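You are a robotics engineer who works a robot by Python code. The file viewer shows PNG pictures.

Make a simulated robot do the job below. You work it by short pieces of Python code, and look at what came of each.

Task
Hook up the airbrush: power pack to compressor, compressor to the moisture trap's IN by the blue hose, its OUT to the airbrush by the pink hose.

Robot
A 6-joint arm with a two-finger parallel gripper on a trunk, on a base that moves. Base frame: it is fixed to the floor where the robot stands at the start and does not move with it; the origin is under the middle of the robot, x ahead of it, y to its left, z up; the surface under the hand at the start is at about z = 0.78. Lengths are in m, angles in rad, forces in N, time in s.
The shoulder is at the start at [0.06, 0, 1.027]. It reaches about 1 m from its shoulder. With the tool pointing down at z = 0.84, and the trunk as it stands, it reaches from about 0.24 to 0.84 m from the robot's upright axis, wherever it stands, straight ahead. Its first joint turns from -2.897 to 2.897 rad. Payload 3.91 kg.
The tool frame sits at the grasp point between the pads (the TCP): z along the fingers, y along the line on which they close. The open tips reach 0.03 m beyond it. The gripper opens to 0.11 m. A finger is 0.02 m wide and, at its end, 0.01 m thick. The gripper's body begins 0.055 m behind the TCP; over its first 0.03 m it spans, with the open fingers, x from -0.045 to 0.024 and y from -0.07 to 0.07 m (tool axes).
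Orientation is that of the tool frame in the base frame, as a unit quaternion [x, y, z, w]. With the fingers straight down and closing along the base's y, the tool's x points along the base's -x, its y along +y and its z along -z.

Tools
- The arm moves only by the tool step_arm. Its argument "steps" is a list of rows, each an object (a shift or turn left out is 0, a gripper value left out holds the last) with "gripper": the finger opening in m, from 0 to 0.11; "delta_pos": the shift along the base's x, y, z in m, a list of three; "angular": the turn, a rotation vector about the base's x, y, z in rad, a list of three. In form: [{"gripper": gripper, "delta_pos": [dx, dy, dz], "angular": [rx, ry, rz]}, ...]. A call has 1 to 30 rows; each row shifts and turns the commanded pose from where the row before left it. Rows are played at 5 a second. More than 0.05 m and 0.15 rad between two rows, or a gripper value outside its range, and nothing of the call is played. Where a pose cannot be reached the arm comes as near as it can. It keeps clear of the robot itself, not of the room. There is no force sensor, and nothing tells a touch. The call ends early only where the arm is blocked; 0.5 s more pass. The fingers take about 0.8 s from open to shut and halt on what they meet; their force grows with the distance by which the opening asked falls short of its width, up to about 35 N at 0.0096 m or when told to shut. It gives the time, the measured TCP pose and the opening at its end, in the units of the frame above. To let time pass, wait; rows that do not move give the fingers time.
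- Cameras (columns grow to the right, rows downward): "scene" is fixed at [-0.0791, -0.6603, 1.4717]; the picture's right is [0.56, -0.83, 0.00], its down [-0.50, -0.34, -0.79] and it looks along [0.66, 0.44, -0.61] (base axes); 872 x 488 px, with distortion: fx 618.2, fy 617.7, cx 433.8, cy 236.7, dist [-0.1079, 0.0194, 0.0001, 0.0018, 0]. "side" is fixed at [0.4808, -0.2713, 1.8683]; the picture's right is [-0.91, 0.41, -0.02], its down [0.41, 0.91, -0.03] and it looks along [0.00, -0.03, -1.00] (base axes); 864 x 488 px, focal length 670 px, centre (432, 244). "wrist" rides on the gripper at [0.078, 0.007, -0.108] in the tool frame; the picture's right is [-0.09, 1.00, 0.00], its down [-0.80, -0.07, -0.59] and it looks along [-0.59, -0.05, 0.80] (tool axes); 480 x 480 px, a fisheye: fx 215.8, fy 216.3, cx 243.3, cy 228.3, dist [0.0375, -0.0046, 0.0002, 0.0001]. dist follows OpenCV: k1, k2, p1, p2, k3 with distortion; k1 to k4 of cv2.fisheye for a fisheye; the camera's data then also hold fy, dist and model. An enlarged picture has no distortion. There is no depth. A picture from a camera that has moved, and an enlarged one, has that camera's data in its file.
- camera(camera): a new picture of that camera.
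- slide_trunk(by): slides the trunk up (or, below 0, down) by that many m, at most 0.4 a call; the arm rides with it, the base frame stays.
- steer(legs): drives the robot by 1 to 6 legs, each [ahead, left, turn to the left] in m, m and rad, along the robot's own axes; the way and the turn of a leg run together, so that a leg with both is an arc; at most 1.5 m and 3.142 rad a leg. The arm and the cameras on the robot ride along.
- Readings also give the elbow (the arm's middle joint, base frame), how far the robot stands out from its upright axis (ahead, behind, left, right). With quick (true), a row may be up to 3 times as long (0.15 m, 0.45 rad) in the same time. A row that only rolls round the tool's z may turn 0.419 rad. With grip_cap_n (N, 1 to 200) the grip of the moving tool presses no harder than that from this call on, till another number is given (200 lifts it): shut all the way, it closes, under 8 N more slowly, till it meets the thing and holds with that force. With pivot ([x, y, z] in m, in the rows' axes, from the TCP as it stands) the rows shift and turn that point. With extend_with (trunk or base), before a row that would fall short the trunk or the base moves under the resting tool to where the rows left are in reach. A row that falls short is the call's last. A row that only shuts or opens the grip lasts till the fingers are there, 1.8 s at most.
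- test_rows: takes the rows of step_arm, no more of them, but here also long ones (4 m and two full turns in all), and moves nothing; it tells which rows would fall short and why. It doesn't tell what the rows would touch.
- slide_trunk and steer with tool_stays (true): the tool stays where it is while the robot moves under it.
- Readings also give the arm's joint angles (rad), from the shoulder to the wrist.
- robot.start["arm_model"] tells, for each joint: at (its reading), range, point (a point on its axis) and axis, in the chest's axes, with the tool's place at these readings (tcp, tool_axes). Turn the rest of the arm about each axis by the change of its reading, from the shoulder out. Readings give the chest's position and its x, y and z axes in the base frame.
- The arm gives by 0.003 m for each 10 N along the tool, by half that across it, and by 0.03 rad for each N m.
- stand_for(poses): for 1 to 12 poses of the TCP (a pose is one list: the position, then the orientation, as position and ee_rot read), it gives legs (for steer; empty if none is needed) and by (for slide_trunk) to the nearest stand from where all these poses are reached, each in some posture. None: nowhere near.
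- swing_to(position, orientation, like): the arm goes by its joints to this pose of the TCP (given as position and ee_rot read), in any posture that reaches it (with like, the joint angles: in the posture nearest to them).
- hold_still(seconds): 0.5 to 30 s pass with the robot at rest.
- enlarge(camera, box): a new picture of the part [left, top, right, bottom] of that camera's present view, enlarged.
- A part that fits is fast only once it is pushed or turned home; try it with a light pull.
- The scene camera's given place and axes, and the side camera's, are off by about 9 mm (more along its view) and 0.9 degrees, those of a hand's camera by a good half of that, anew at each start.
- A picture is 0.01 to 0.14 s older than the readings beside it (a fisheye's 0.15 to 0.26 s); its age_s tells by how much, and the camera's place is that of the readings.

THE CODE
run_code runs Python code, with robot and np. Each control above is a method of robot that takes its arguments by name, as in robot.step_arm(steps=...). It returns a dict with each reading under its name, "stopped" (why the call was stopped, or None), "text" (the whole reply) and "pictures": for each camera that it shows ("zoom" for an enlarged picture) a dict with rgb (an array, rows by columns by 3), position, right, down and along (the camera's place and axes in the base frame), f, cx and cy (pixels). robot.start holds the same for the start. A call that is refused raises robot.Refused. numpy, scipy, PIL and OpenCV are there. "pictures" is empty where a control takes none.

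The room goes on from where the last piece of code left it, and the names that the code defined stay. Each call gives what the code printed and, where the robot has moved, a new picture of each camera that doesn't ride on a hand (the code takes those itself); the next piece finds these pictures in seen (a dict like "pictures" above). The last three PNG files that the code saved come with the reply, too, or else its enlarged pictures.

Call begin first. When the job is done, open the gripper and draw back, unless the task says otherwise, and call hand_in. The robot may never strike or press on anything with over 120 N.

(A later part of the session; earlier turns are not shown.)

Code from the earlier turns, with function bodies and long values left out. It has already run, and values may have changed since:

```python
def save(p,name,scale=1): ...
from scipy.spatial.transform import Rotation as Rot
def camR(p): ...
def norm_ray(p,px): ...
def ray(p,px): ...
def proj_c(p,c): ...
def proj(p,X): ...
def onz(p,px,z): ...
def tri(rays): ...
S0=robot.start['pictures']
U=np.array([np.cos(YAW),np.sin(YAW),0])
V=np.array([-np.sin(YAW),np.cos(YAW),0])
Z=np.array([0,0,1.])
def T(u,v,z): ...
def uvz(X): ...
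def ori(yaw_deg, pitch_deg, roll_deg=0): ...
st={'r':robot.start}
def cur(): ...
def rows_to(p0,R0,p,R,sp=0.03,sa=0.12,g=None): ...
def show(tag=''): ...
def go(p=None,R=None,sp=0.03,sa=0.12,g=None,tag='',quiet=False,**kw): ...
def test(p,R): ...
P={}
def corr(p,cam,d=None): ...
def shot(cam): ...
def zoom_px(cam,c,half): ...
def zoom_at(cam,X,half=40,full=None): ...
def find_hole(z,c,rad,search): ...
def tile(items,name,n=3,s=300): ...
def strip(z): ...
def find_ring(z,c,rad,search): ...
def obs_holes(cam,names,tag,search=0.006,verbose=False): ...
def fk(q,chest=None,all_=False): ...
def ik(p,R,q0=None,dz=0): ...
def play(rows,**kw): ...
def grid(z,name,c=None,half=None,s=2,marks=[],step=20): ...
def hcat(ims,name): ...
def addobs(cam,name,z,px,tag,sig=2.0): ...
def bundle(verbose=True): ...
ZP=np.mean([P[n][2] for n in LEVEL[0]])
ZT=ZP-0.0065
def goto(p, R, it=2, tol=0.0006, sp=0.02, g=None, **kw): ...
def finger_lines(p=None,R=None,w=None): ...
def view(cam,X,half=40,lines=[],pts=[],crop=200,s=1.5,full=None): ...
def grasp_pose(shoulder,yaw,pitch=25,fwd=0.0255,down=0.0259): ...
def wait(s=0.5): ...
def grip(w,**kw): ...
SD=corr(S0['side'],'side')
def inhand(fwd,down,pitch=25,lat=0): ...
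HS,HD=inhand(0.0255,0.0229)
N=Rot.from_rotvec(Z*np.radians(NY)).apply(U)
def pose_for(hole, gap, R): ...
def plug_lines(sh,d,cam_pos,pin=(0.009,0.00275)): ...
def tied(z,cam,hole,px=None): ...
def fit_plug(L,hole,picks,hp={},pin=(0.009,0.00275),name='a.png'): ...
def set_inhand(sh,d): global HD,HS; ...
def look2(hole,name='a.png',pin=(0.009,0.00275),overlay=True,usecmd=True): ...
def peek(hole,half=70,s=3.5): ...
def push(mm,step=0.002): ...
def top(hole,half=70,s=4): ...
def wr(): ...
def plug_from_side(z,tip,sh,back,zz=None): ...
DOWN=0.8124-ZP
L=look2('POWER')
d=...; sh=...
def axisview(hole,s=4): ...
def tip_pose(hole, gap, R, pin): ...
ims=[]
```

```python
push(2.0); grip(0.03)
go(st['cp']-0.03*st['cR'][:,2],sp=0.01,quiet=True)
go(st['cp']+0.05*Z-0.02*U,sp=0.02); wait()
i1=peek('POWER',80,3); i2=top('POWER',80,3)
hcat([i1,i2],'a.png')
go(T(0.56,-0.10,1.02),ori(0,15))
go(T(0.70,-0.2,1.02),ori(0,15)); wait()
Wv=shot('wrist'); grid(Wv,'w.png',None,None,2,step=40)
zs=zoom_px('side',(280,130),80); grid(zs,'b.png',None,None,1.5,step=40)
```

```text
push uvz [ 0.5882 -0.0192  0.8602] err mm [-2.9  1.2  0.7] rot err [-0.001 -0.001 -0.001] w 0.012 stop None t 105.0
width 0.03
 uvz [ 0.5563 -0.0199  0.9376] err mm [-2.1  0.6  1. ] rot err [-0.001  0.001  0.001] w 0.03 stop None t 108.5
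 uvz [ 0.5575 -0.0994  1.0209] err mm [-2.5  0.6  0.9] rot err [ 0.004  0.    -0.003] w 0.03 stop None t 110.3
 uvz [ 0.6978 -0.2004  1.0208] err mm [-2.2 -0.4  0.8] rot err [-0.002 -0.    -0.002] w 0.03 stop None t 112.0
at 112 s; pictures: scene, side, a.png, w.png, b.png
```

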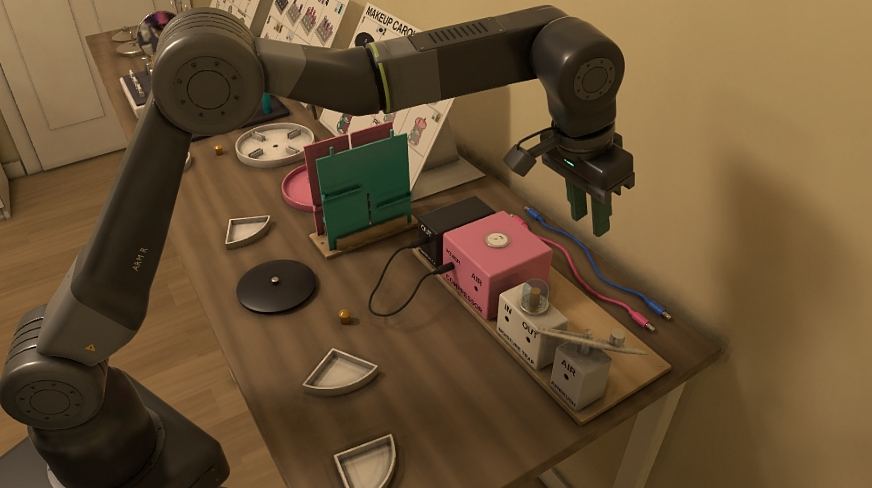

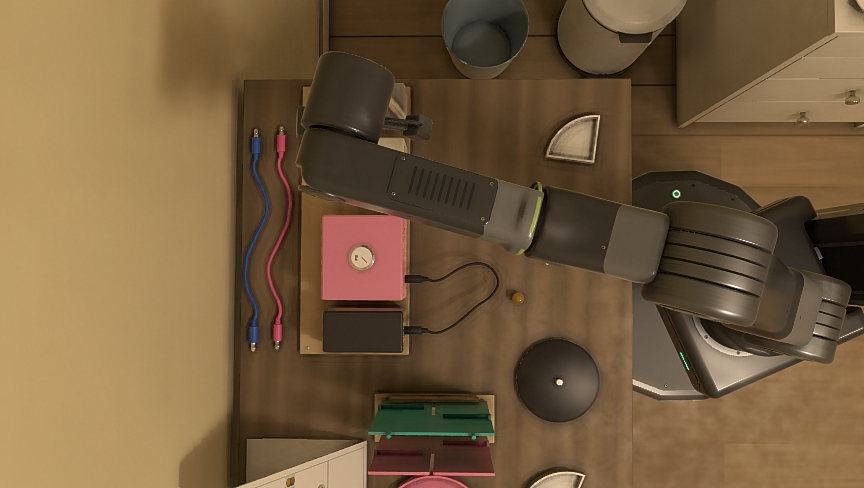

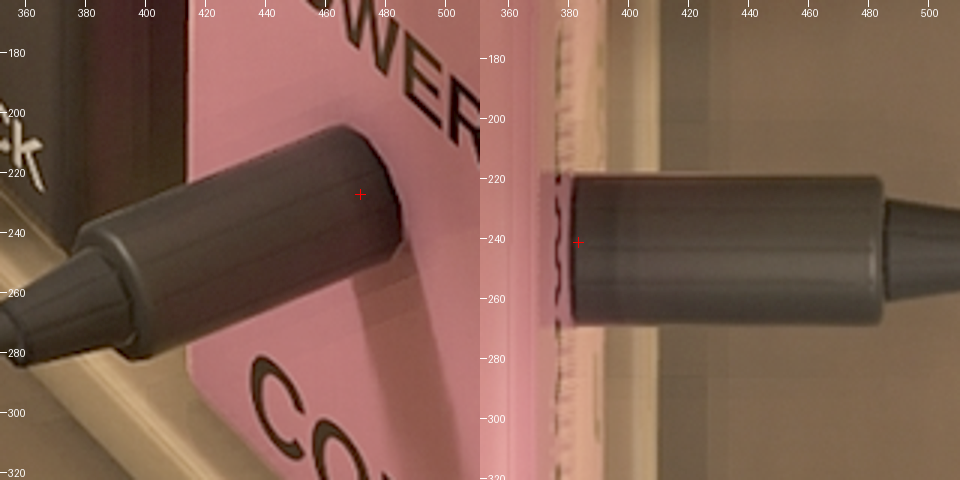

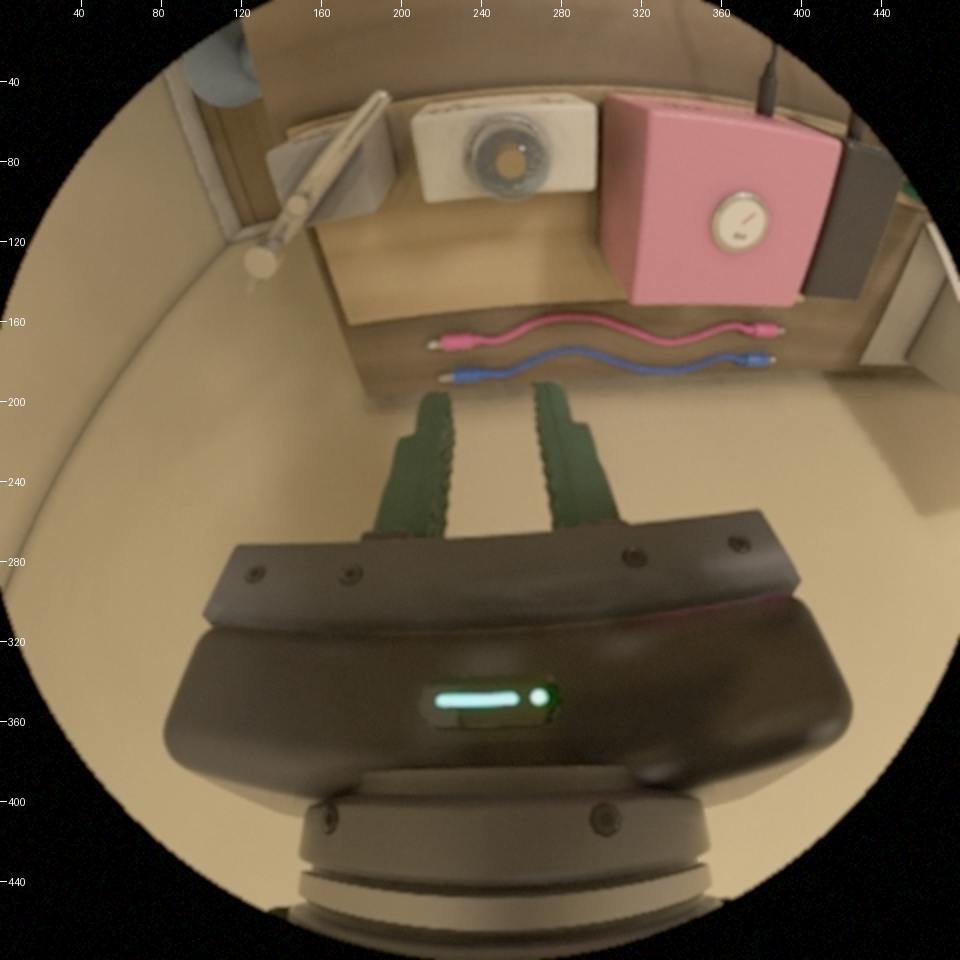

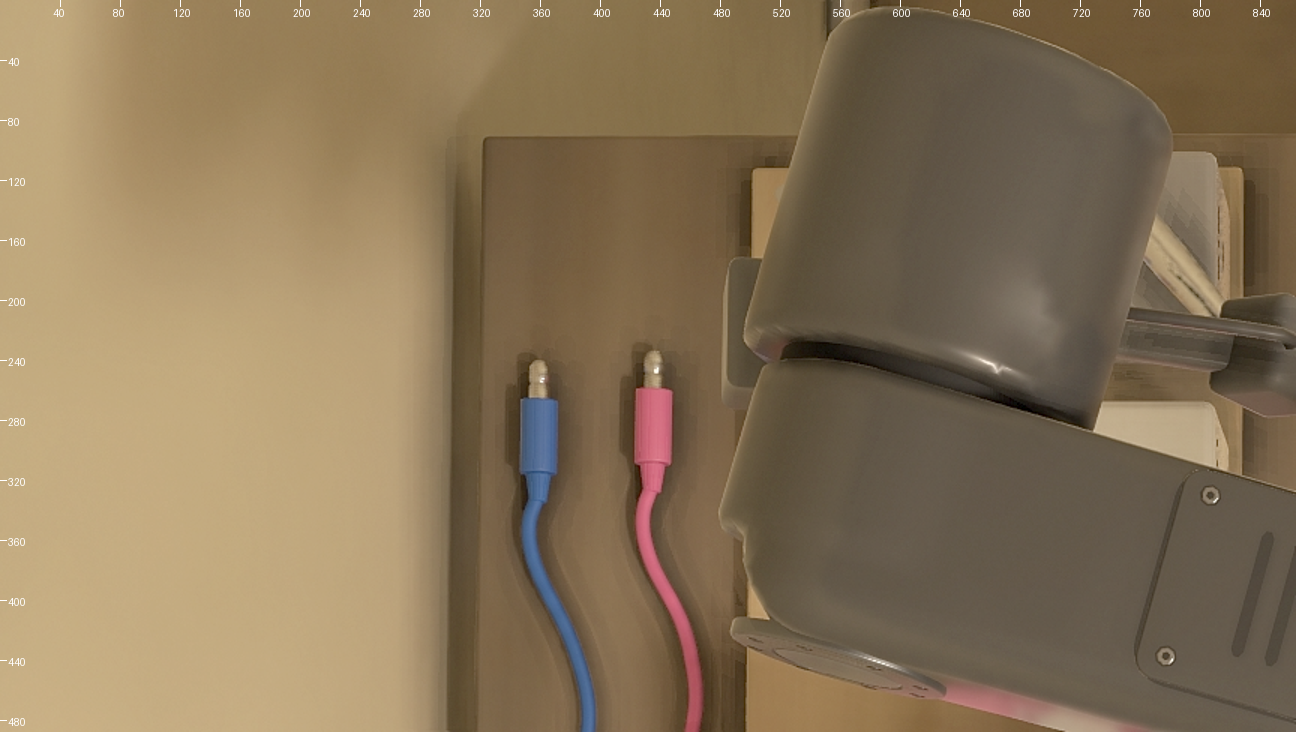

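```python
zb=zoom_px('side',(322,40),40); 
zb0=S0['side']
for px in [(329,20),(321,20)]:
    print(px,[uvz(onz(SD,px,z)) for z in (0,0.08)])
print('shadow edge',uvz(onz(corr(zs,'side'),(300,300),ZT)),'table edge',uvz(onz(corr(zs,'side'),(320,300),ZT)),'table end',uvz(onz(corr(zs,'side'),(400,91),ZT)),'board',uvz(onz(corr(zs,'side'),(501,112),ZT+0.008)))
# hand geometry from the wrist picture: rail's face at tool x=0.024
p,R=cur(); Wc=corr(Wv,'wrist')
def ontool(px,x):
    o,d=ray(Wc,px); o=R.T@(o-p); d=R.T@d; return np.round(o+d*(x-o[0])/d[0],4)
for px in [(118,272),(102,306),(380,255),(400,289),(82,368),(426,355)]: print(px,ontool(px,0.024),ontool(px,0.02))
# hose centre lines
img=S0['side']['rgb'].astype(float)
for nm,sc in [('blue',img[:,:,2]-img[:,:,0]),('pink',img[:,:,0]-2*img[:,:,1]+img[:,:,2])]:
    pts=[]
    for y in range(160,325,10):
        row=sc[y,240:299]; w=np.clip(row-(row.max()+np.median(row))/2,0,None); x=240+(w*np.arange(len(w))).sum()/w.sum(); pts.append(uvz(onz(SD,(x,y),ZT+0.003))[:2].round(3).tolist())
    print(nm,pts)
go(T(0.74,-0.34,1.02),ori(0,15)); wait()
zw=zoom_at('wrist',T(0.88,-0.335,0.78),70); 
zh=zoom_at('scene',cur()[0]+0.10*Z,120)
hcat([grid(zw,None,None,None,1.5,step=40),grid(zb,None,(432,244),240,1.5,step=40)],'a.png'); grid(zh,'b.png',None,None,1.5,step=40)
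```

```text
(329, 20) [array([ 0.8897, -0.7252,  0.    ]), array([ 0.8752, -0.6958,  0.08  ])]
(321, 20) [array([ 0.9123, -0.7252,  0.    ]), array([ 0.8968, -0.6958,  0.08  ])]
shadow edge [ 0.8961 -0.2265  0.7826] table edge [ 0.8853 -0.2266  0.7826] table end [ 0.844  -0.3394  0.7826] board [ 0.7876 -0.3261  0.7906]
(118, 272) [ 0.024  -0.0501 -0.0624] [ 0.02   -0.0542 -0.0586]
(102, 306) [ 0.024  -0.0497 -0.0792] [ 0.02   -0.0537 -0.0766]
(380, 255) [ 0.024   0.0524 -0.0627] [ 0.02    0.0558 -0.0589]
(400, 289) [ 0.024   0.0523 -0.0794] [ 0.02    0.0557 -0.0768]
(82, 368) [ 0.024  -0.0473 -0.1027] [ 0.02   -0.0512 -0.1019]
(426, 355) [ 0.024   0.05   -0.1031] [ 0.02    0.0532 -0.1022]
blue [[0.865, -0.207], [0.866, -0.191], [0.859, -0.175], [0.851, -0.158], [0.846, -0.142], [0.845, -0.126], [0.85, -0.11], [0.857, -0.094], [0.865, -0.077], [0.872, -0.061], [0.876, -0.045], [0.878, -0.029], [0.877, -0.013], [0.873, 0.004], [0.865, 0.02], [0.86, 0.036], [0.863, 0.052]]
pink [[0.826, -0.207], [0.825, -0.191], [0.817, -0.175], [0.81, -0.159], [0.807, -0.142], [0.808, -0.126], [0.81, -0.11], [0.816, -0.094], [0.823, -0.078], [0.831, -0.061], [0.838, -0.045], [0.841, -0.029], [0.838, -0.013], [0.832, 0.003], [0.824, 0.019], [0.82, 0.035], [0.824, 0.051]]
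STOPPED t: 114.5
position: [0.5304, -0.6039, 1.0188]
ee_rot: [0.212, 0.969, -0.029, 0.128]
width: 0.03
joint angles: [0.852, 1.103, 0.0, 0.054, 0.106, 1.74, -0.391]
elbow: [0.299, -0.2732, 1.1236]
out of reach, approached as far as the arm can: row 5 (row 5: joint 3 at its end (1 is at the shoulder); short by 0.011 m and 0.0 rad)
joints allow a turn about the tool's z of: [3.316, -2.618]
trunk travel left (down, up): [-0.302, 0.238]
robot x, y, heading: [-0.0008, -0.0008, -0.002]
stands out: [0.587, 0.28, 0.28, 0.659]
chest position: [0.0012, -0.0022, 0.8873]
chest axes: [[1.0, 0.0, -0.0011], [0.0, 1.0, 0.002], [0.0011, -0.002, 1.0]]
Traceback (most recent call last):
  File "code33", line 19, in <module>
    go(T(0.74,-0.34,1.02),ori(0,15)); wait()
    ~~^^^^^^^^^^^^^^^^^^^^^^^^^^^^^^
  File "code5", line 40, in go
    r=play(rows_to(st['cp'],st['cR'],p,R,sp,sa,g),**kw)
  File "code9", line 27, in play
    print('STOPPED',r['text']); st['cp'],st['cR']=cur(); raise RuntimeError('stopped')
                                                         ^^^^^^^^^^^^^^^^^^^^^^^^^^^^^
RuntimeError: stopped
at 115 s; pictures: scene, side, 324_zoom.png
```

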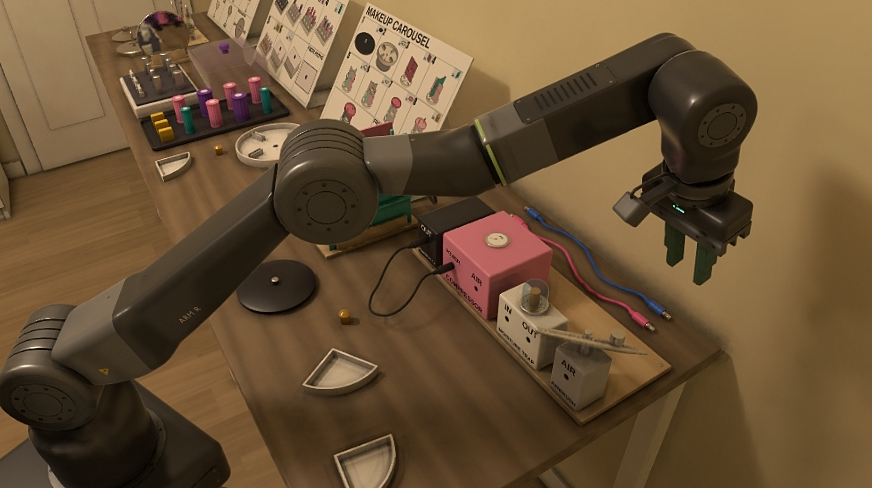

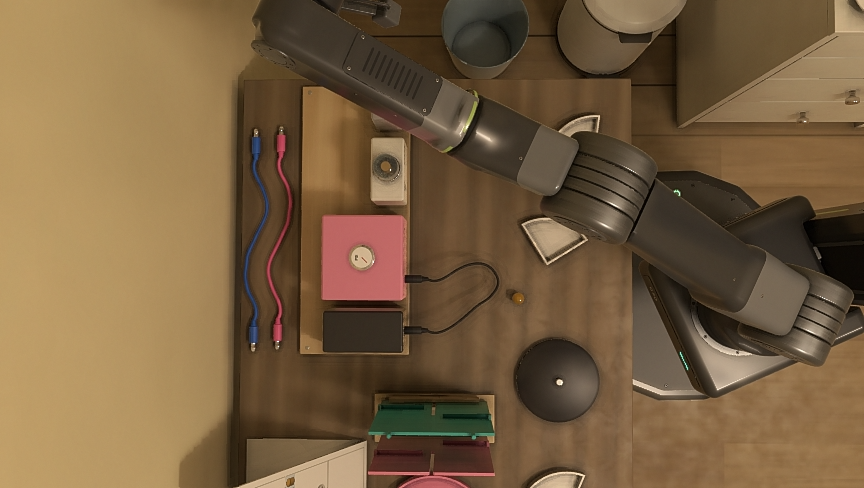

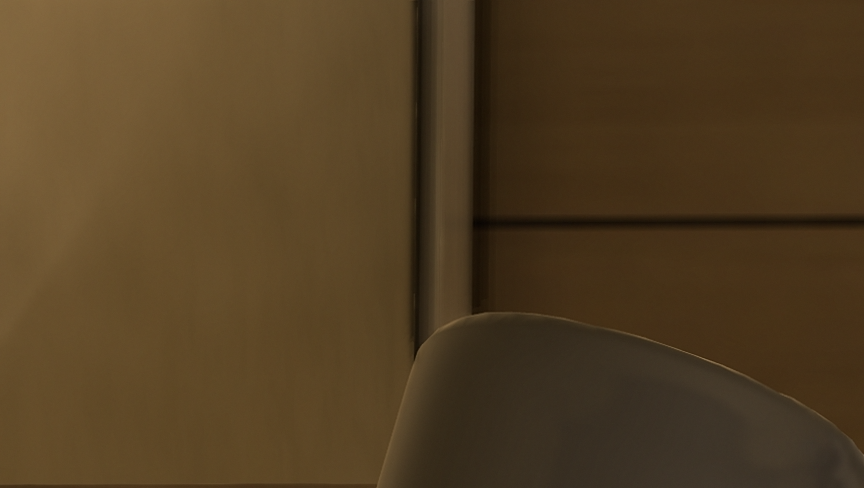

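```python
st['cp'],st['cR']=cur()
go(T(0.68,-0.22,1.0),ori(0,10))
def body_pts(p,R,q=None,w=0.02,dz=0):
    pts={}
    pts['rail']=np.array([p+R@np.array([x,y,z]) for x in(-0.022,0.022) for y in(-0.056,0.056) for z in(-0.057,-0.105)])
    pts['block']=np.array([p+R@np.array([-0.045,y,z]) for y in(-0.02,0.02) for z in(-0.055,-0.1)])
    pts['cam']=np.array([p+R@np.array([0.085+x,0.007+y,-0.118+z]) for x in(-0.022,0.022) for y in(-0.02,0.02) for z in(-0.025,0.022)])
    if q is not None:
        ch=np.array(st['r']['chest position'])+dz*Z
        pp,RR,J=fk(q,ch,True); wc=J[4]
        q2=np.array(q,float); q2[5]+=0.1; a=Rot.from_matrix(fk(q2,ch)[1]@RR.T).as_rotvec(); a/=np.linalg.norm(a)
        b=np.cross(a,Z); b/=np.linalg.norm(b); c=np.cross(a,b)
        pts['wrist']=np.array([wc+t*a+0.052*(np.cos(h)*b+np.sin(h)*c) for t in(-0.045,0.115) for h in np.linspace(0,6.28,24)])
    return pts
def check(p,R,dz=0,q0=[0.6,1.0,0,0.8,-0.3,1.2,1.3]):
    q,e=ik(p,R,q0,dz); B=body_pts(p,R,q,dz=dz)
    print('dz',dz,'q',np.round(q,2),'e',round(e,4),{k:('u %.3f..%.3f zmin %.3f'%((v@U).min(),(v@U).max(),v[:,2].min())) for k,v in B.items()})
Rb=ori(-90,0,18); cb=T(0.8626,-0.2305,ZP); pb=cb-Rb@np.array([0,-0.002,0.0273])
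for dz in (0,0.1,0.2): check(pb,Rb,dz)
print('board regrip'); pg,Rg=grasp_pose(T(0.765,-0.255,ZP+0.008),-90,down=DOWN)
for dz in (0,0.1,0.2): check(pg,Rg,dz)
print('pink')
for roll in (0,8):
  for pitch in (25,):
    R_=ori(-90,pitch,roll); p_=T(0.8219,-0.248,ZP)-R_@inhand(0.0255,0.023)[0]
    for dz in (0.1,): check(p_,R_,dz)
print('high')
for dz in (0.1,0.2): check(T(0.76,-0.1,1.30),ori(0,50),dz,[0.5,0.5,0,1,0,1,0])
wait(); p,R=cur(); B=body_pts(p,R,st['r']['joint angles']); S=shot('side'); Sc=corr(S,'side')
grid(S,'a.png',(340,170),160,3,[(proj(Sc,x),'cyan') for v in B.values() for x in v],step=40)
```

```text
uvz [ 0.6806 -0.2207  0.9998] err mm [ 0.6 -0.7 -0.2] rot err [-0.005 -0.003 -0.002] w 0.03 stop None t 116.1
dz 0 q [0.68 1.38 0.   0.06 0.08 1.39 1.32] e 0.0 {'rail': 'u 0.770..0.892 zmin 0.853', 'block': 'u 0.806..0.858 zmin 0.862', 'cam': 'u 0.800..0.852 zmin 0.903', 'wrist': 'u 0.732..0.870 zmin 0.955'}
dz 0.1 q [0.68 1.45 0.   0.19 0.08 1.2  1.31] e 0.0 {'rail': 'u 0.770..0.892 zmin 0.853', 'block': 'u 0.806..0.858 zmin 0.862', 'cam': 'u 0.800..0.852 zmin 0.903', 'wrist': 'u 0.731..0.872 zmin 0.955'}
dz 0.2 q [0.68 1.6  0.   0.15 0.08 1.1  1.3 ] e 0.0 {'rail': 'u 0.770..0.892 zmin 0.853', 'block': 'u 0.806..0.858 zmin 0.862', 'cam': 'u 0.800..0.852 zmin 0.903', 'wrist': 'u 0.731..0.873 zmin 0.955'}
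board regrip
dz 0 q [ 0.58  1.17  0.    0.6  -0.45  1.33  1.52] e 0.0 {'rail': 'u 0.709..0.821 zmin 0.863', 'block': 'u 0.745..0.785 zmin 0.889', 'cam': 'u 0.752..0.792 zmin 0.862', 'wrist': 'u 0.711..0.822 zmin 0.911'}
dz 0.1 q [ 0.58  1.28  0.    0.66 -0.47  1.17  1.6 ] e 0.0 {'rail': 'u 0.709..0.821 zmin 0.863', 'block': 'u 0.745..0.785 zmin 0.889', 'cam': 'u 0.752..0.792 zmin 0.862', 'wrist': 'u 0.710..0.818 zmin 0.911'}
dz 0.2 q [ 0.58  1.43  0.    0.64 -0.5   1.06  1.67] e 0.0 {'rail': 'u 0.709..0.821 zmin 0.863', 'block': 'u 0.745..0.785 zmin 0.889', 'cam': 'u 0.752..0.792 zmin 0.862', 'wrist': 'u 0.702..0.821 zmin 0.911'}
pink
dz 0.1 q [ 0.56  1.51  0.    0.19 -0.44  1.4   1.51] e 0.0 {'rail': 'u 0.766..0.878 zmin 0.855', 'block': 'u 0.802..0.842 zmin 0.881', 'cam': 'u 0.809..0.849 zmin 0.854', 'wrist': 'u 0.767..0.881 zmin 0.902'}
dz 0.1 q [ 0.56  1.38  0.    0.48 -0.46  1.13  1.64] e 0.0 {'rail': 'u 0.749..0.868 zmin 0.846', 'block': 'u 0.784..0.829 zmin 0.877', 'cam': 'u 0.791..0.840 zmin 0.851', 'wrist': 'u 0.741..0.845 zmin 0.900'}
high
dz 0.1 q [ 0.53  0.59  0.    0.66  0.09  1.02 -0.12] e 0.0 {'rail': 'u 0.665..0.730 zmin 1.320', 'block': 'u 0.712..0.747 zmin 1.370', 'cam': 'u 0.582..0.646 zmin 1.280', 'wrist': 'u 0.548..0.663 zmin 1.376'}
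dz 0.2 q [ 0.53  0.58  0.    0.95  0.12  0.75 -0.16] e 0.0 {'rail': 'u 0.665..0.730 zmin 1.320', 'block': 'u 0.712..0.747 zmin 1.370', 'cam': 'u 0.582..0.646 zmin 1.280', 'wrist': 'u 0.547..0.666 zmin 1.375'}
at 117 s; pictures: scene, side, a.png
```

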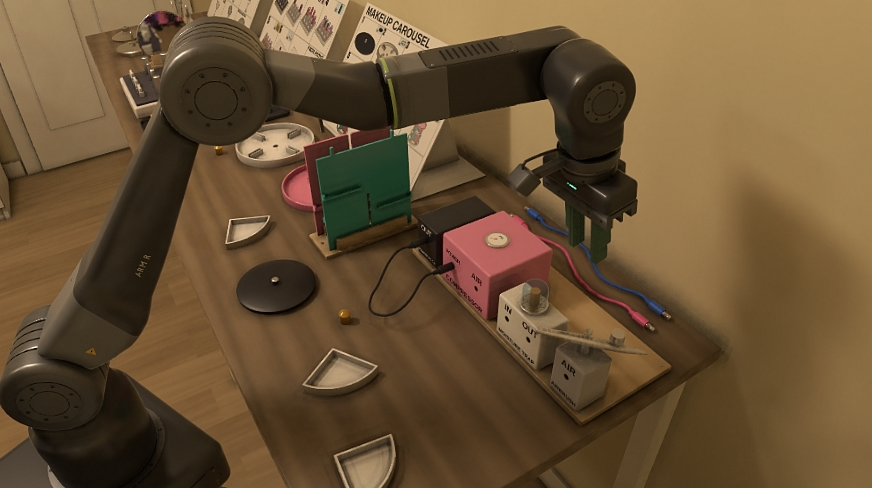

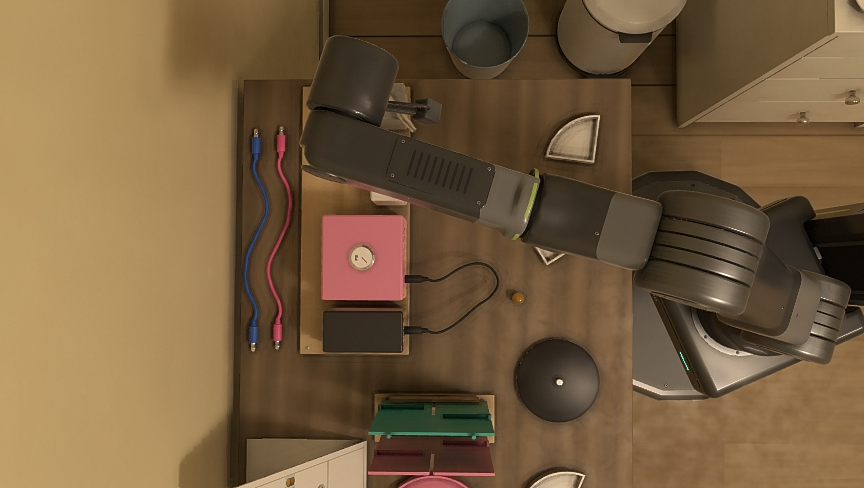

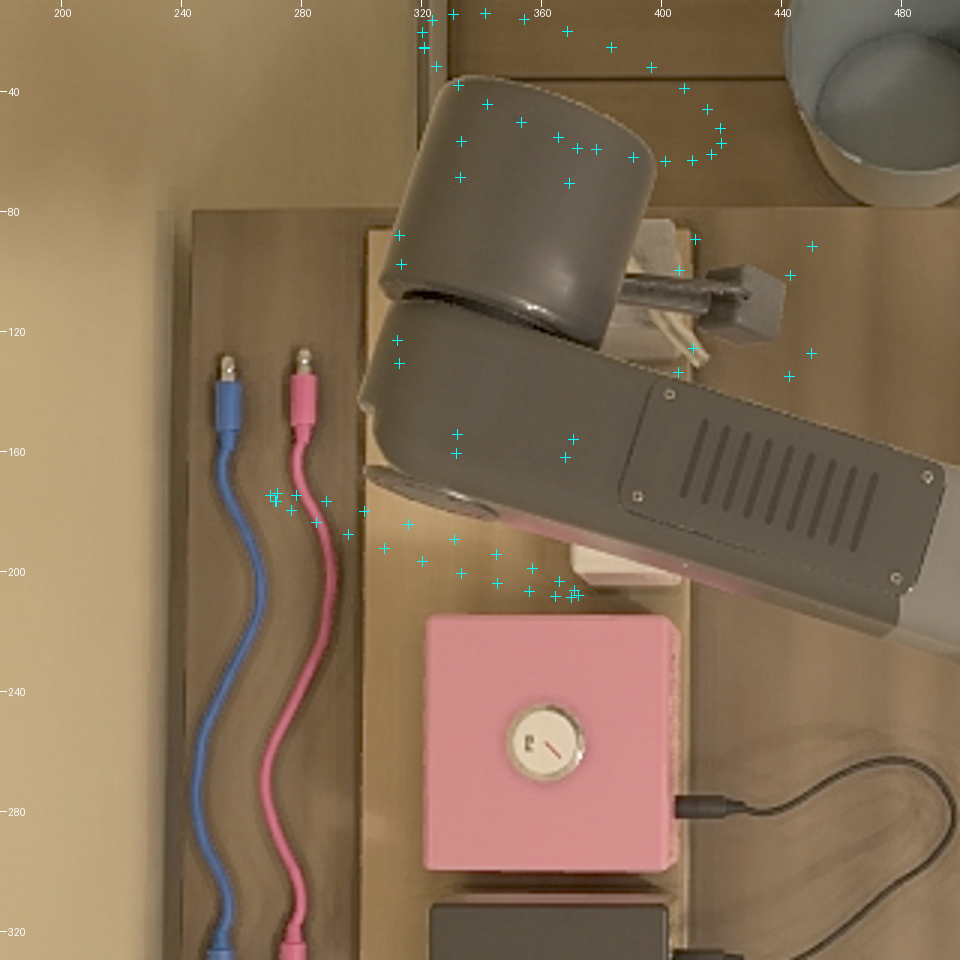

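```python
st['r']=robot.slide_trunk(by=0.10,tool_stays=True); show(); print(st['r']['chest position'])
Rb=ori(-90,0,19); pb=cb-Rb@np.array([0,-0.002,0.0273]); print(uvz(pb))
go(T(0.70,-0.2,0.99),ori(-90,0,19),g=0.022)
test(pb,Rb); test(pb+0.006*U,Rb)
go(T(0.79,-0.225,0.93),Rb)
go(pb-0.03*Rb[:,2]-0.012*U,Rb,sp=0.015); wait(); print(st['r']['joint angles'])
def mid_plug_view(cam,sh,d,fl=True,s=1.5,crop=240,pin=(0.0138,0.00375),half=40):
    full=shot(cam) if cam=='wrist' else S0[cam]; cp_=corr(full,cam)['position']
    return view(cam,sh-0.013*d+0.008*Z,half,plug_lines(sh,d,cp_,pin)+(finger_lines() if fl else []),[],crop,s,full)
sh1=T(0.8626,-0.2441,ZP)
hcat([mid_plug_view('wrist',sh1,-V)[1],mid_plug_view('scene',sh1,-V,half=60)[1]],'a.png')
save(shot('wrist'),'w.png',2)
```

```text
uvz [ 0.6791 -0.2218  0.9995] err mm [-0.9 -1.8 -0.5] rot err [-0.003 -0.003 -0.002] w 0.03 stop None t 118.7
[0.0003, -0.0017, 0.9857]
[ 0.8556 -0.2305  0.8156]
 uvz [ 0.6983 -0.2006  0.9911] err mm [-1.7 -0.6  1.1] rot err [-0.006  0.006 -0.001] w 0.022 stop None t 121.9
every row is in reach
every row is in reach
 uvz [ 0.7895 -0.2251  0.9304] err mm [-0.5 -0.1  0.4] rot err [-0.004  0.005 -0.001] w 0.022 stop None t 123.2
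 uvz [ 0.8336 -0.2295  0.8436] err mm [-0.2  1.  -0.4] rot err [-0.005  0.004 -0.001] w 0.022 stop None t 125.0
[0.684, 1.309, 0.0, 0.403, 0.084, 1.107, 1.288]
at 126 s; pictures: scene, side, a.png, w.png
```

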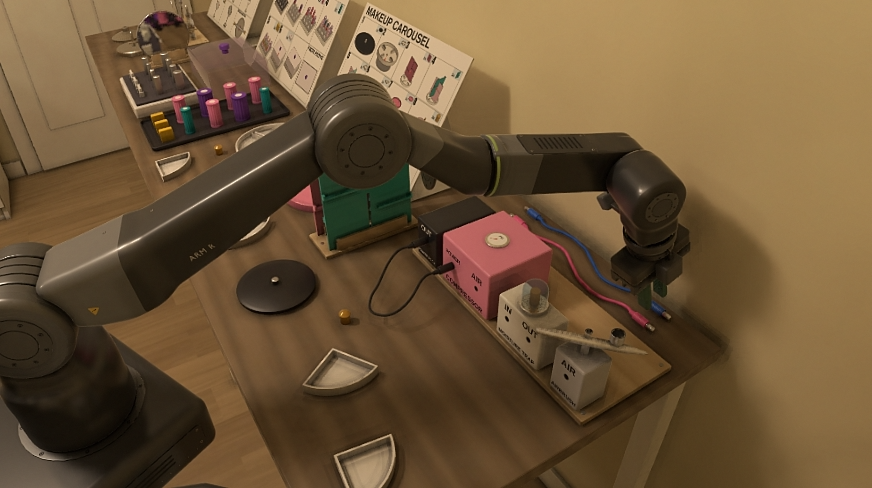

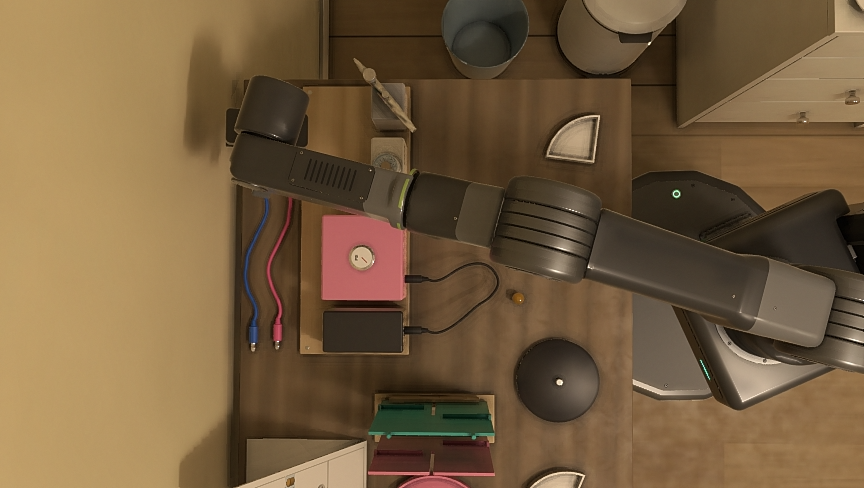

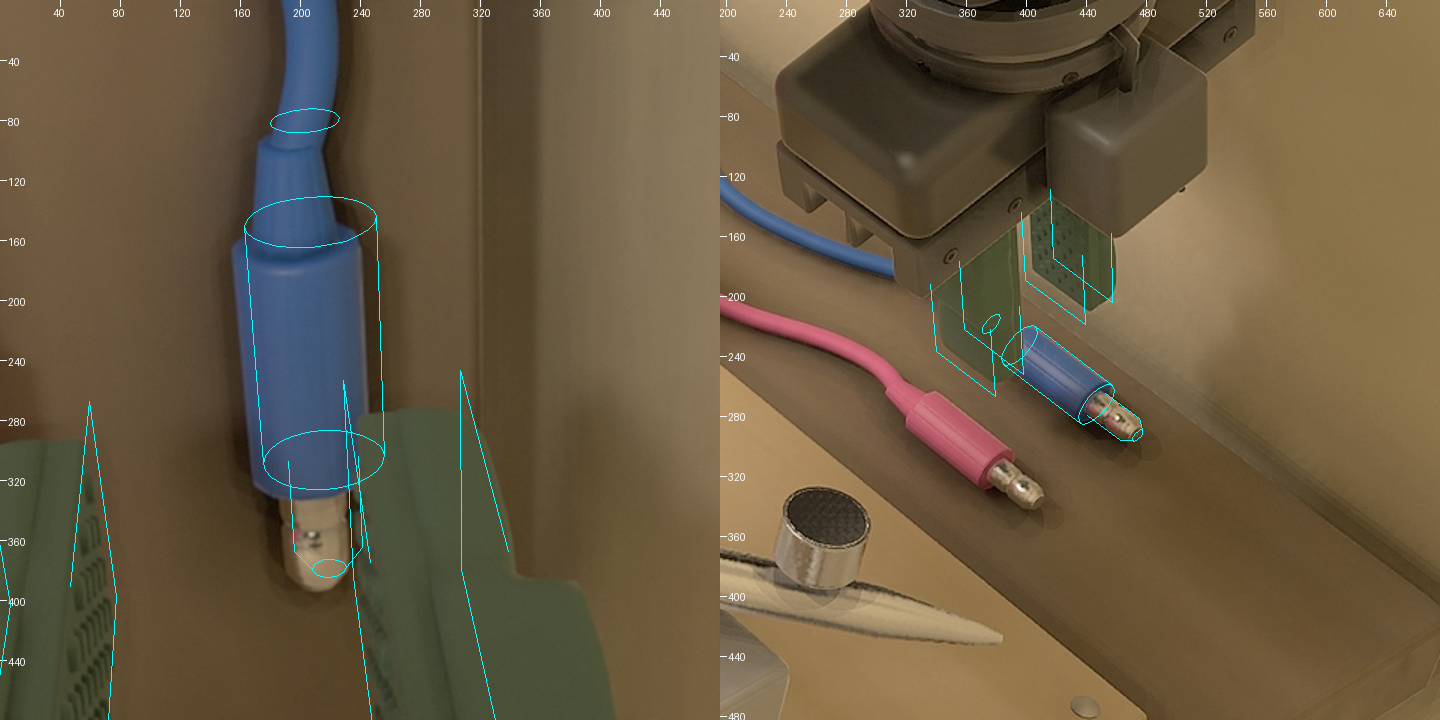

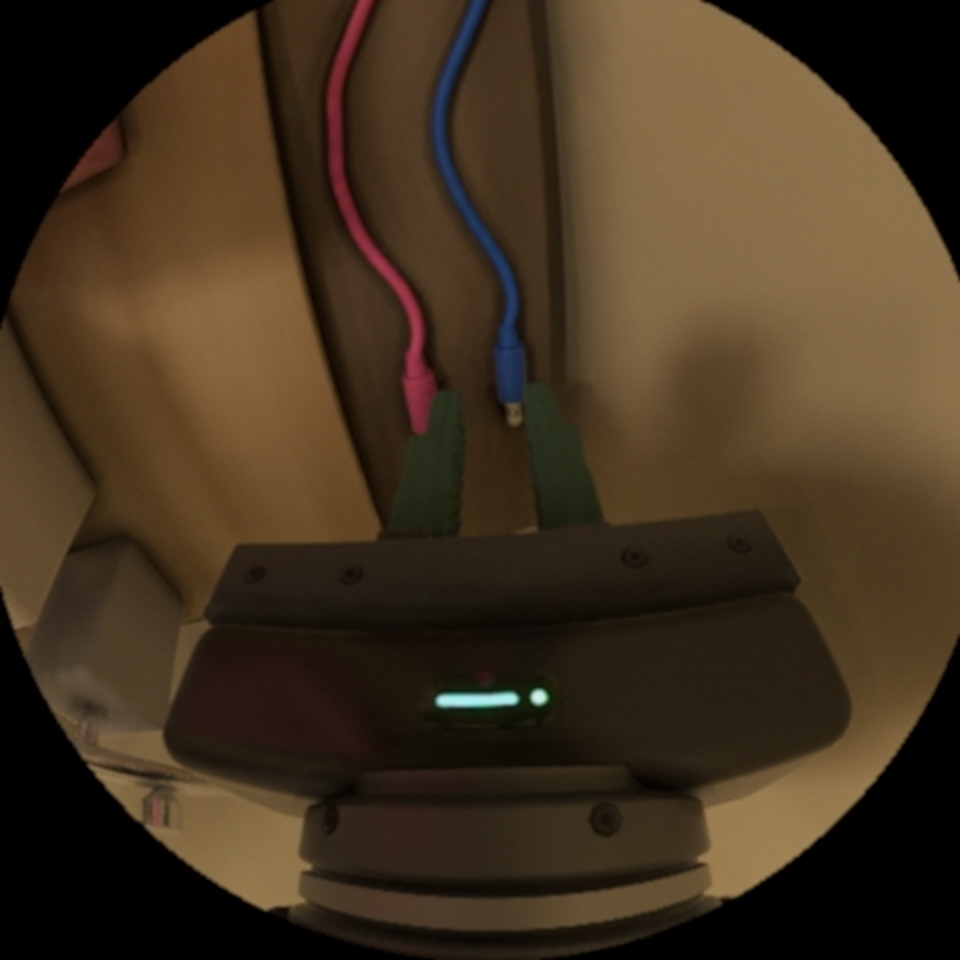

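```python
cb=T(0.8612,-0.2322,ZP); pb=cb-Rb@np.array([0,-0.002,0.0273]); sh1=cb-0.0136*V
go(pb-0.02*Rb[:,2],Rb,sp=0.008,quiet=True)
go(pb-0.004*Rb[:,2],Rb,sp=0.006); wait(); print(st['r']['joint angles'])
def wz(c=(246,205),half=40,s=1.5): return grid(zoom_px('wrist',c,half),None,(240,240),240,s,step=40)
hcat([wz(),mid_plug_view('scene',sh1,-V,fl=False,crop=120,s=3)[1]],'a.png')
```

```text
uvz [ 0.8528 -0.2305  0.8195] err mm [-0.1  1.7  0.1] rot err [-0.005  0.004 -0.001] w 0.022 stop None t 127.8
[0.681, 1.41, 0.0, 0.257, 0.08, 1.152, 1.297]
at 128 s; pictures: scene, side, a.png
```

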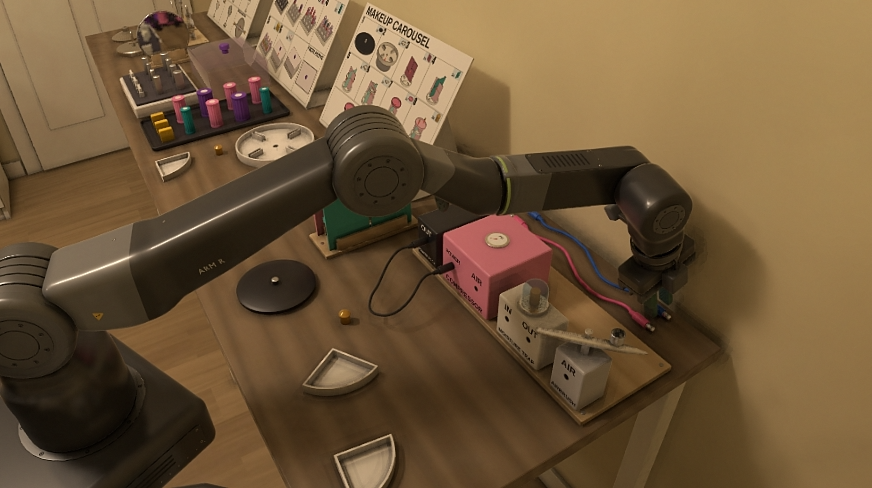

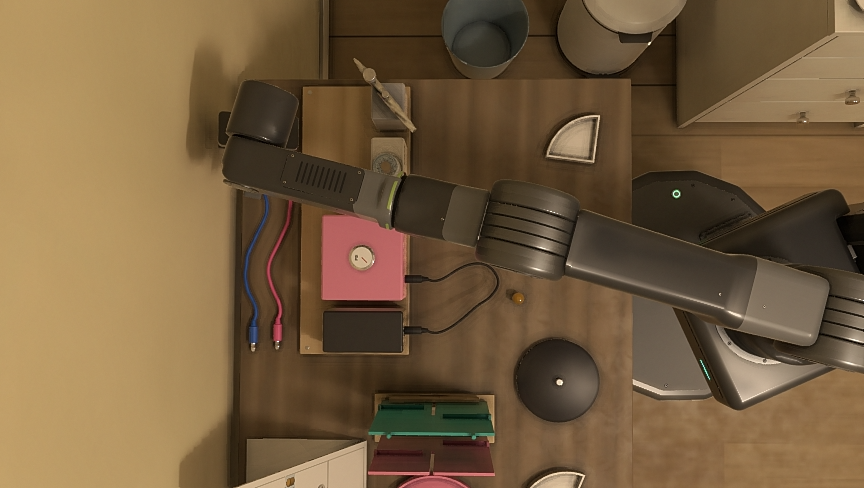

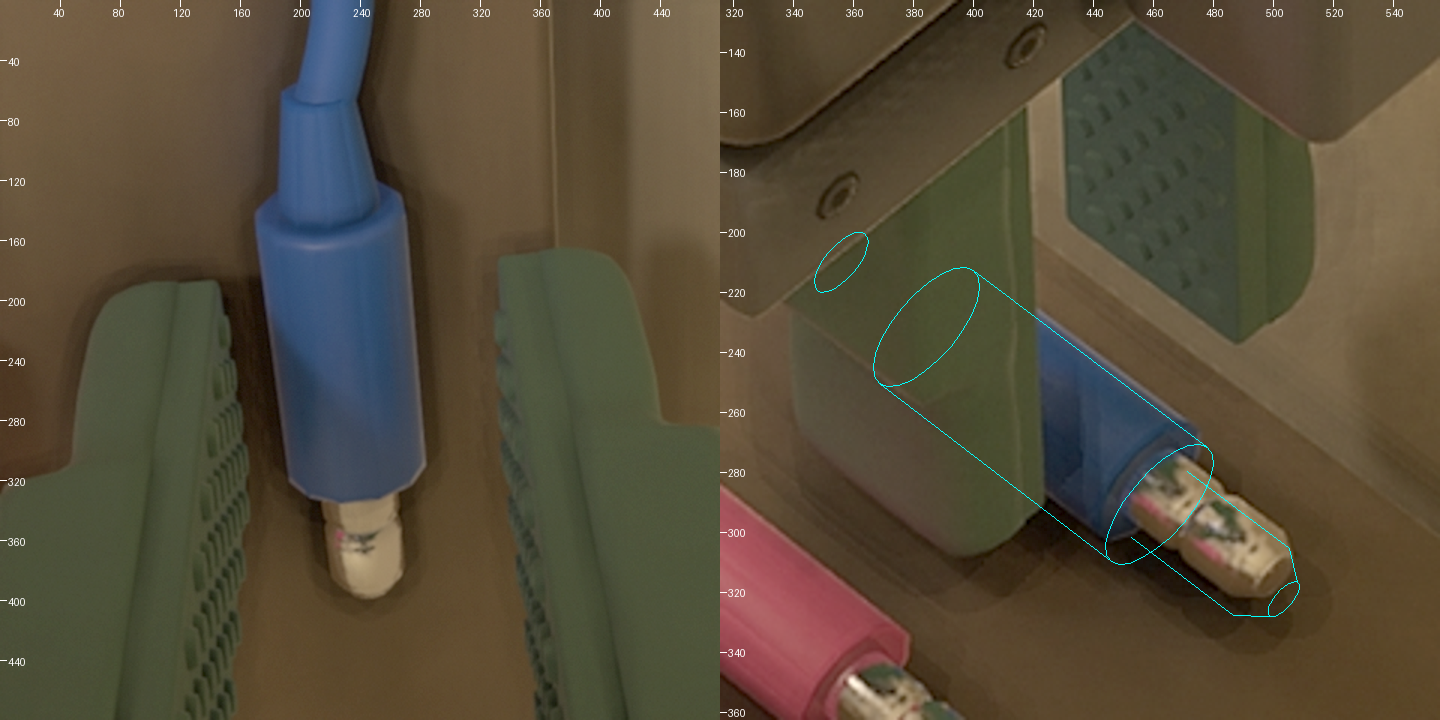

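```python
grip(0.0185)
go(st['cp']+0.003*Rb[:,2],quiet=True); show()
ims=[]
for i in range(4):
    go(st['cp']+0.001*Rb[:,2],quiet=True); wait(); show(); print(uvz(st['cp']))
    ims.append(mid_plug_view('scene',T(0.8626,-0.2441,ZP),-V,fl=False,crop=90,s=2.2)[1])
hcat(ims,'a.png'); wz().save('b.png')
```

```text
width 0.0188
 uvz [ 0.8535 -0.2311  0.8165] err mm [-0.4  1.1 -0.1] rot err [-0.004  0.005 -0.001] w 0.0188 stop None t 130.1
 uvz [ 0.8539 -0.231   0.8162] err mm [-0.3  1.2  0.6] rot err [-0.004  0.005 -0.001] w 0.0188 stop None t 131.0
[ 0.8542 -0.2322  0.8156]
 uvz [ 0.855  -0.2313  0.815 ] err mm [0.5 0.9 0.3] rot err [-0.004  0.005 -0.001] w 0.0188 stop None t 132.0
[ 0.8545 -0.2322  0.8147]
 uvz [ 0.855  -0.2314  0.8149] err mm [0.1 0.8 1.2] rot err [-0.003  0.008 -0.001] w 0.019 stop None t 132.9
[ 0.8549 -0.2322  0.8137]
 uvz [ 0.855  -0.2314  0.8149] err mm [-0.2  0.8  2.1] rot err [-0.003  0.008 -0.001] w 0.019 stop None t 133.7
[ 0.8552 -0.2322  0.8128]
at 134 s; pictures: scene, side, a.png, b.png
```

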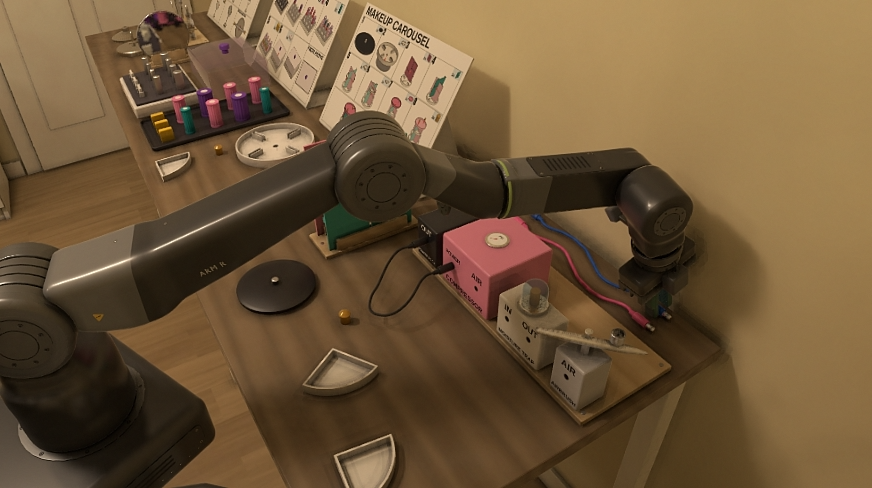

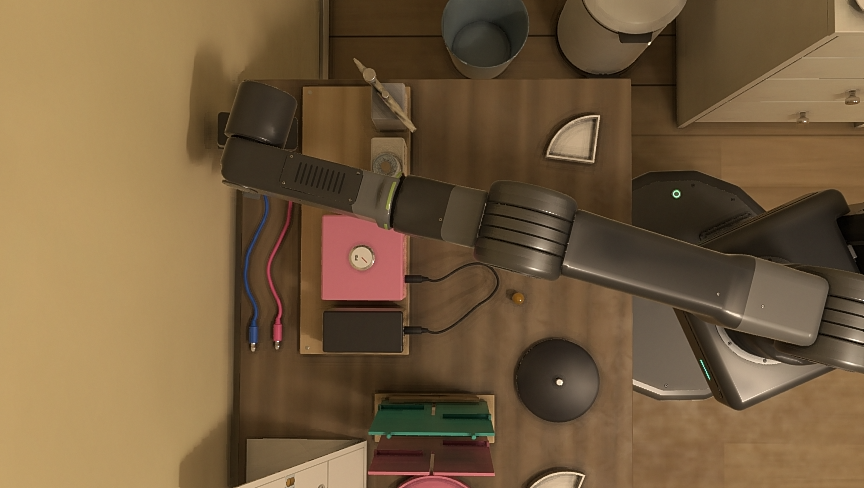

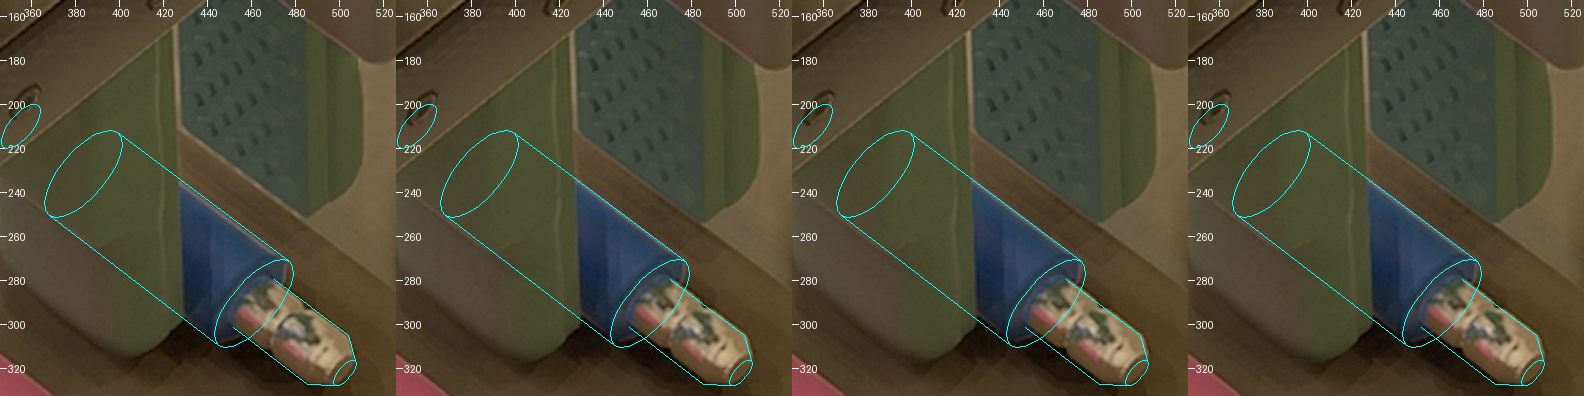

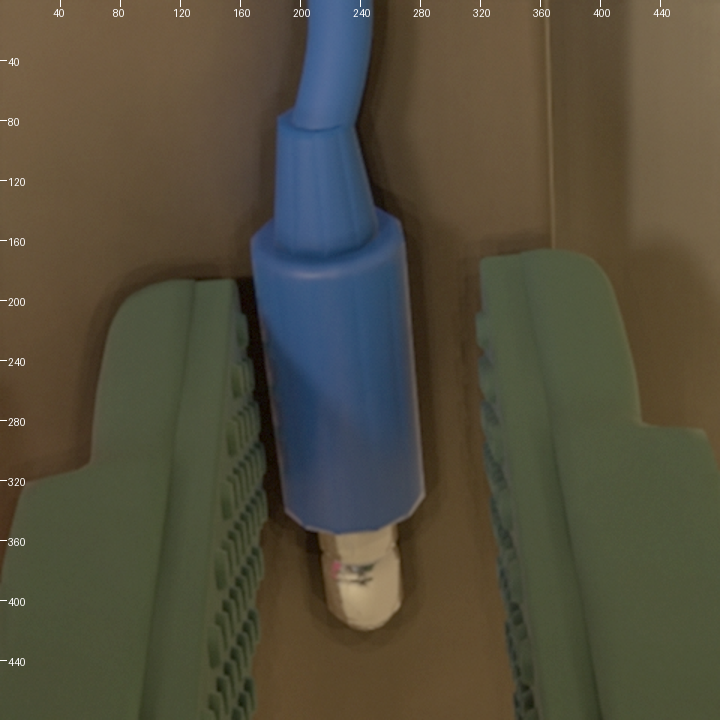

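```python
go(st['cp']+0.0004*Z-0.001*U,quiet=True)
grip(0.0,grip_cap_n=20); wait(); show(); i1=wz()
go(st['cp']+0.010*Z-0.008*U,sp=0.004); wait(); i2=wz()
hcat([i1,i2],'a.png')
mid_plug_view('scene',T(0.8626,-0.2441,ZP),-V,fl=False,crop=120,s=3)[1].save('b.png')
```

```text
width 0.013
 uvz [ 0.8537 -0.2318  0.8147] err mm [-0.5  0.4  1.5] rot err [-0.004  0.005  0.001] w 0.013 stop None t 136.0
 uvz [ 0.8468 -0.2323  0.8228] err mm [ 0.6 -0.1 -0.4] rot err [-0.004  0.005  0.001] w 0.013 stop None t 137.4
at 138 s; pictures: scene, side, a.png, b.png
```

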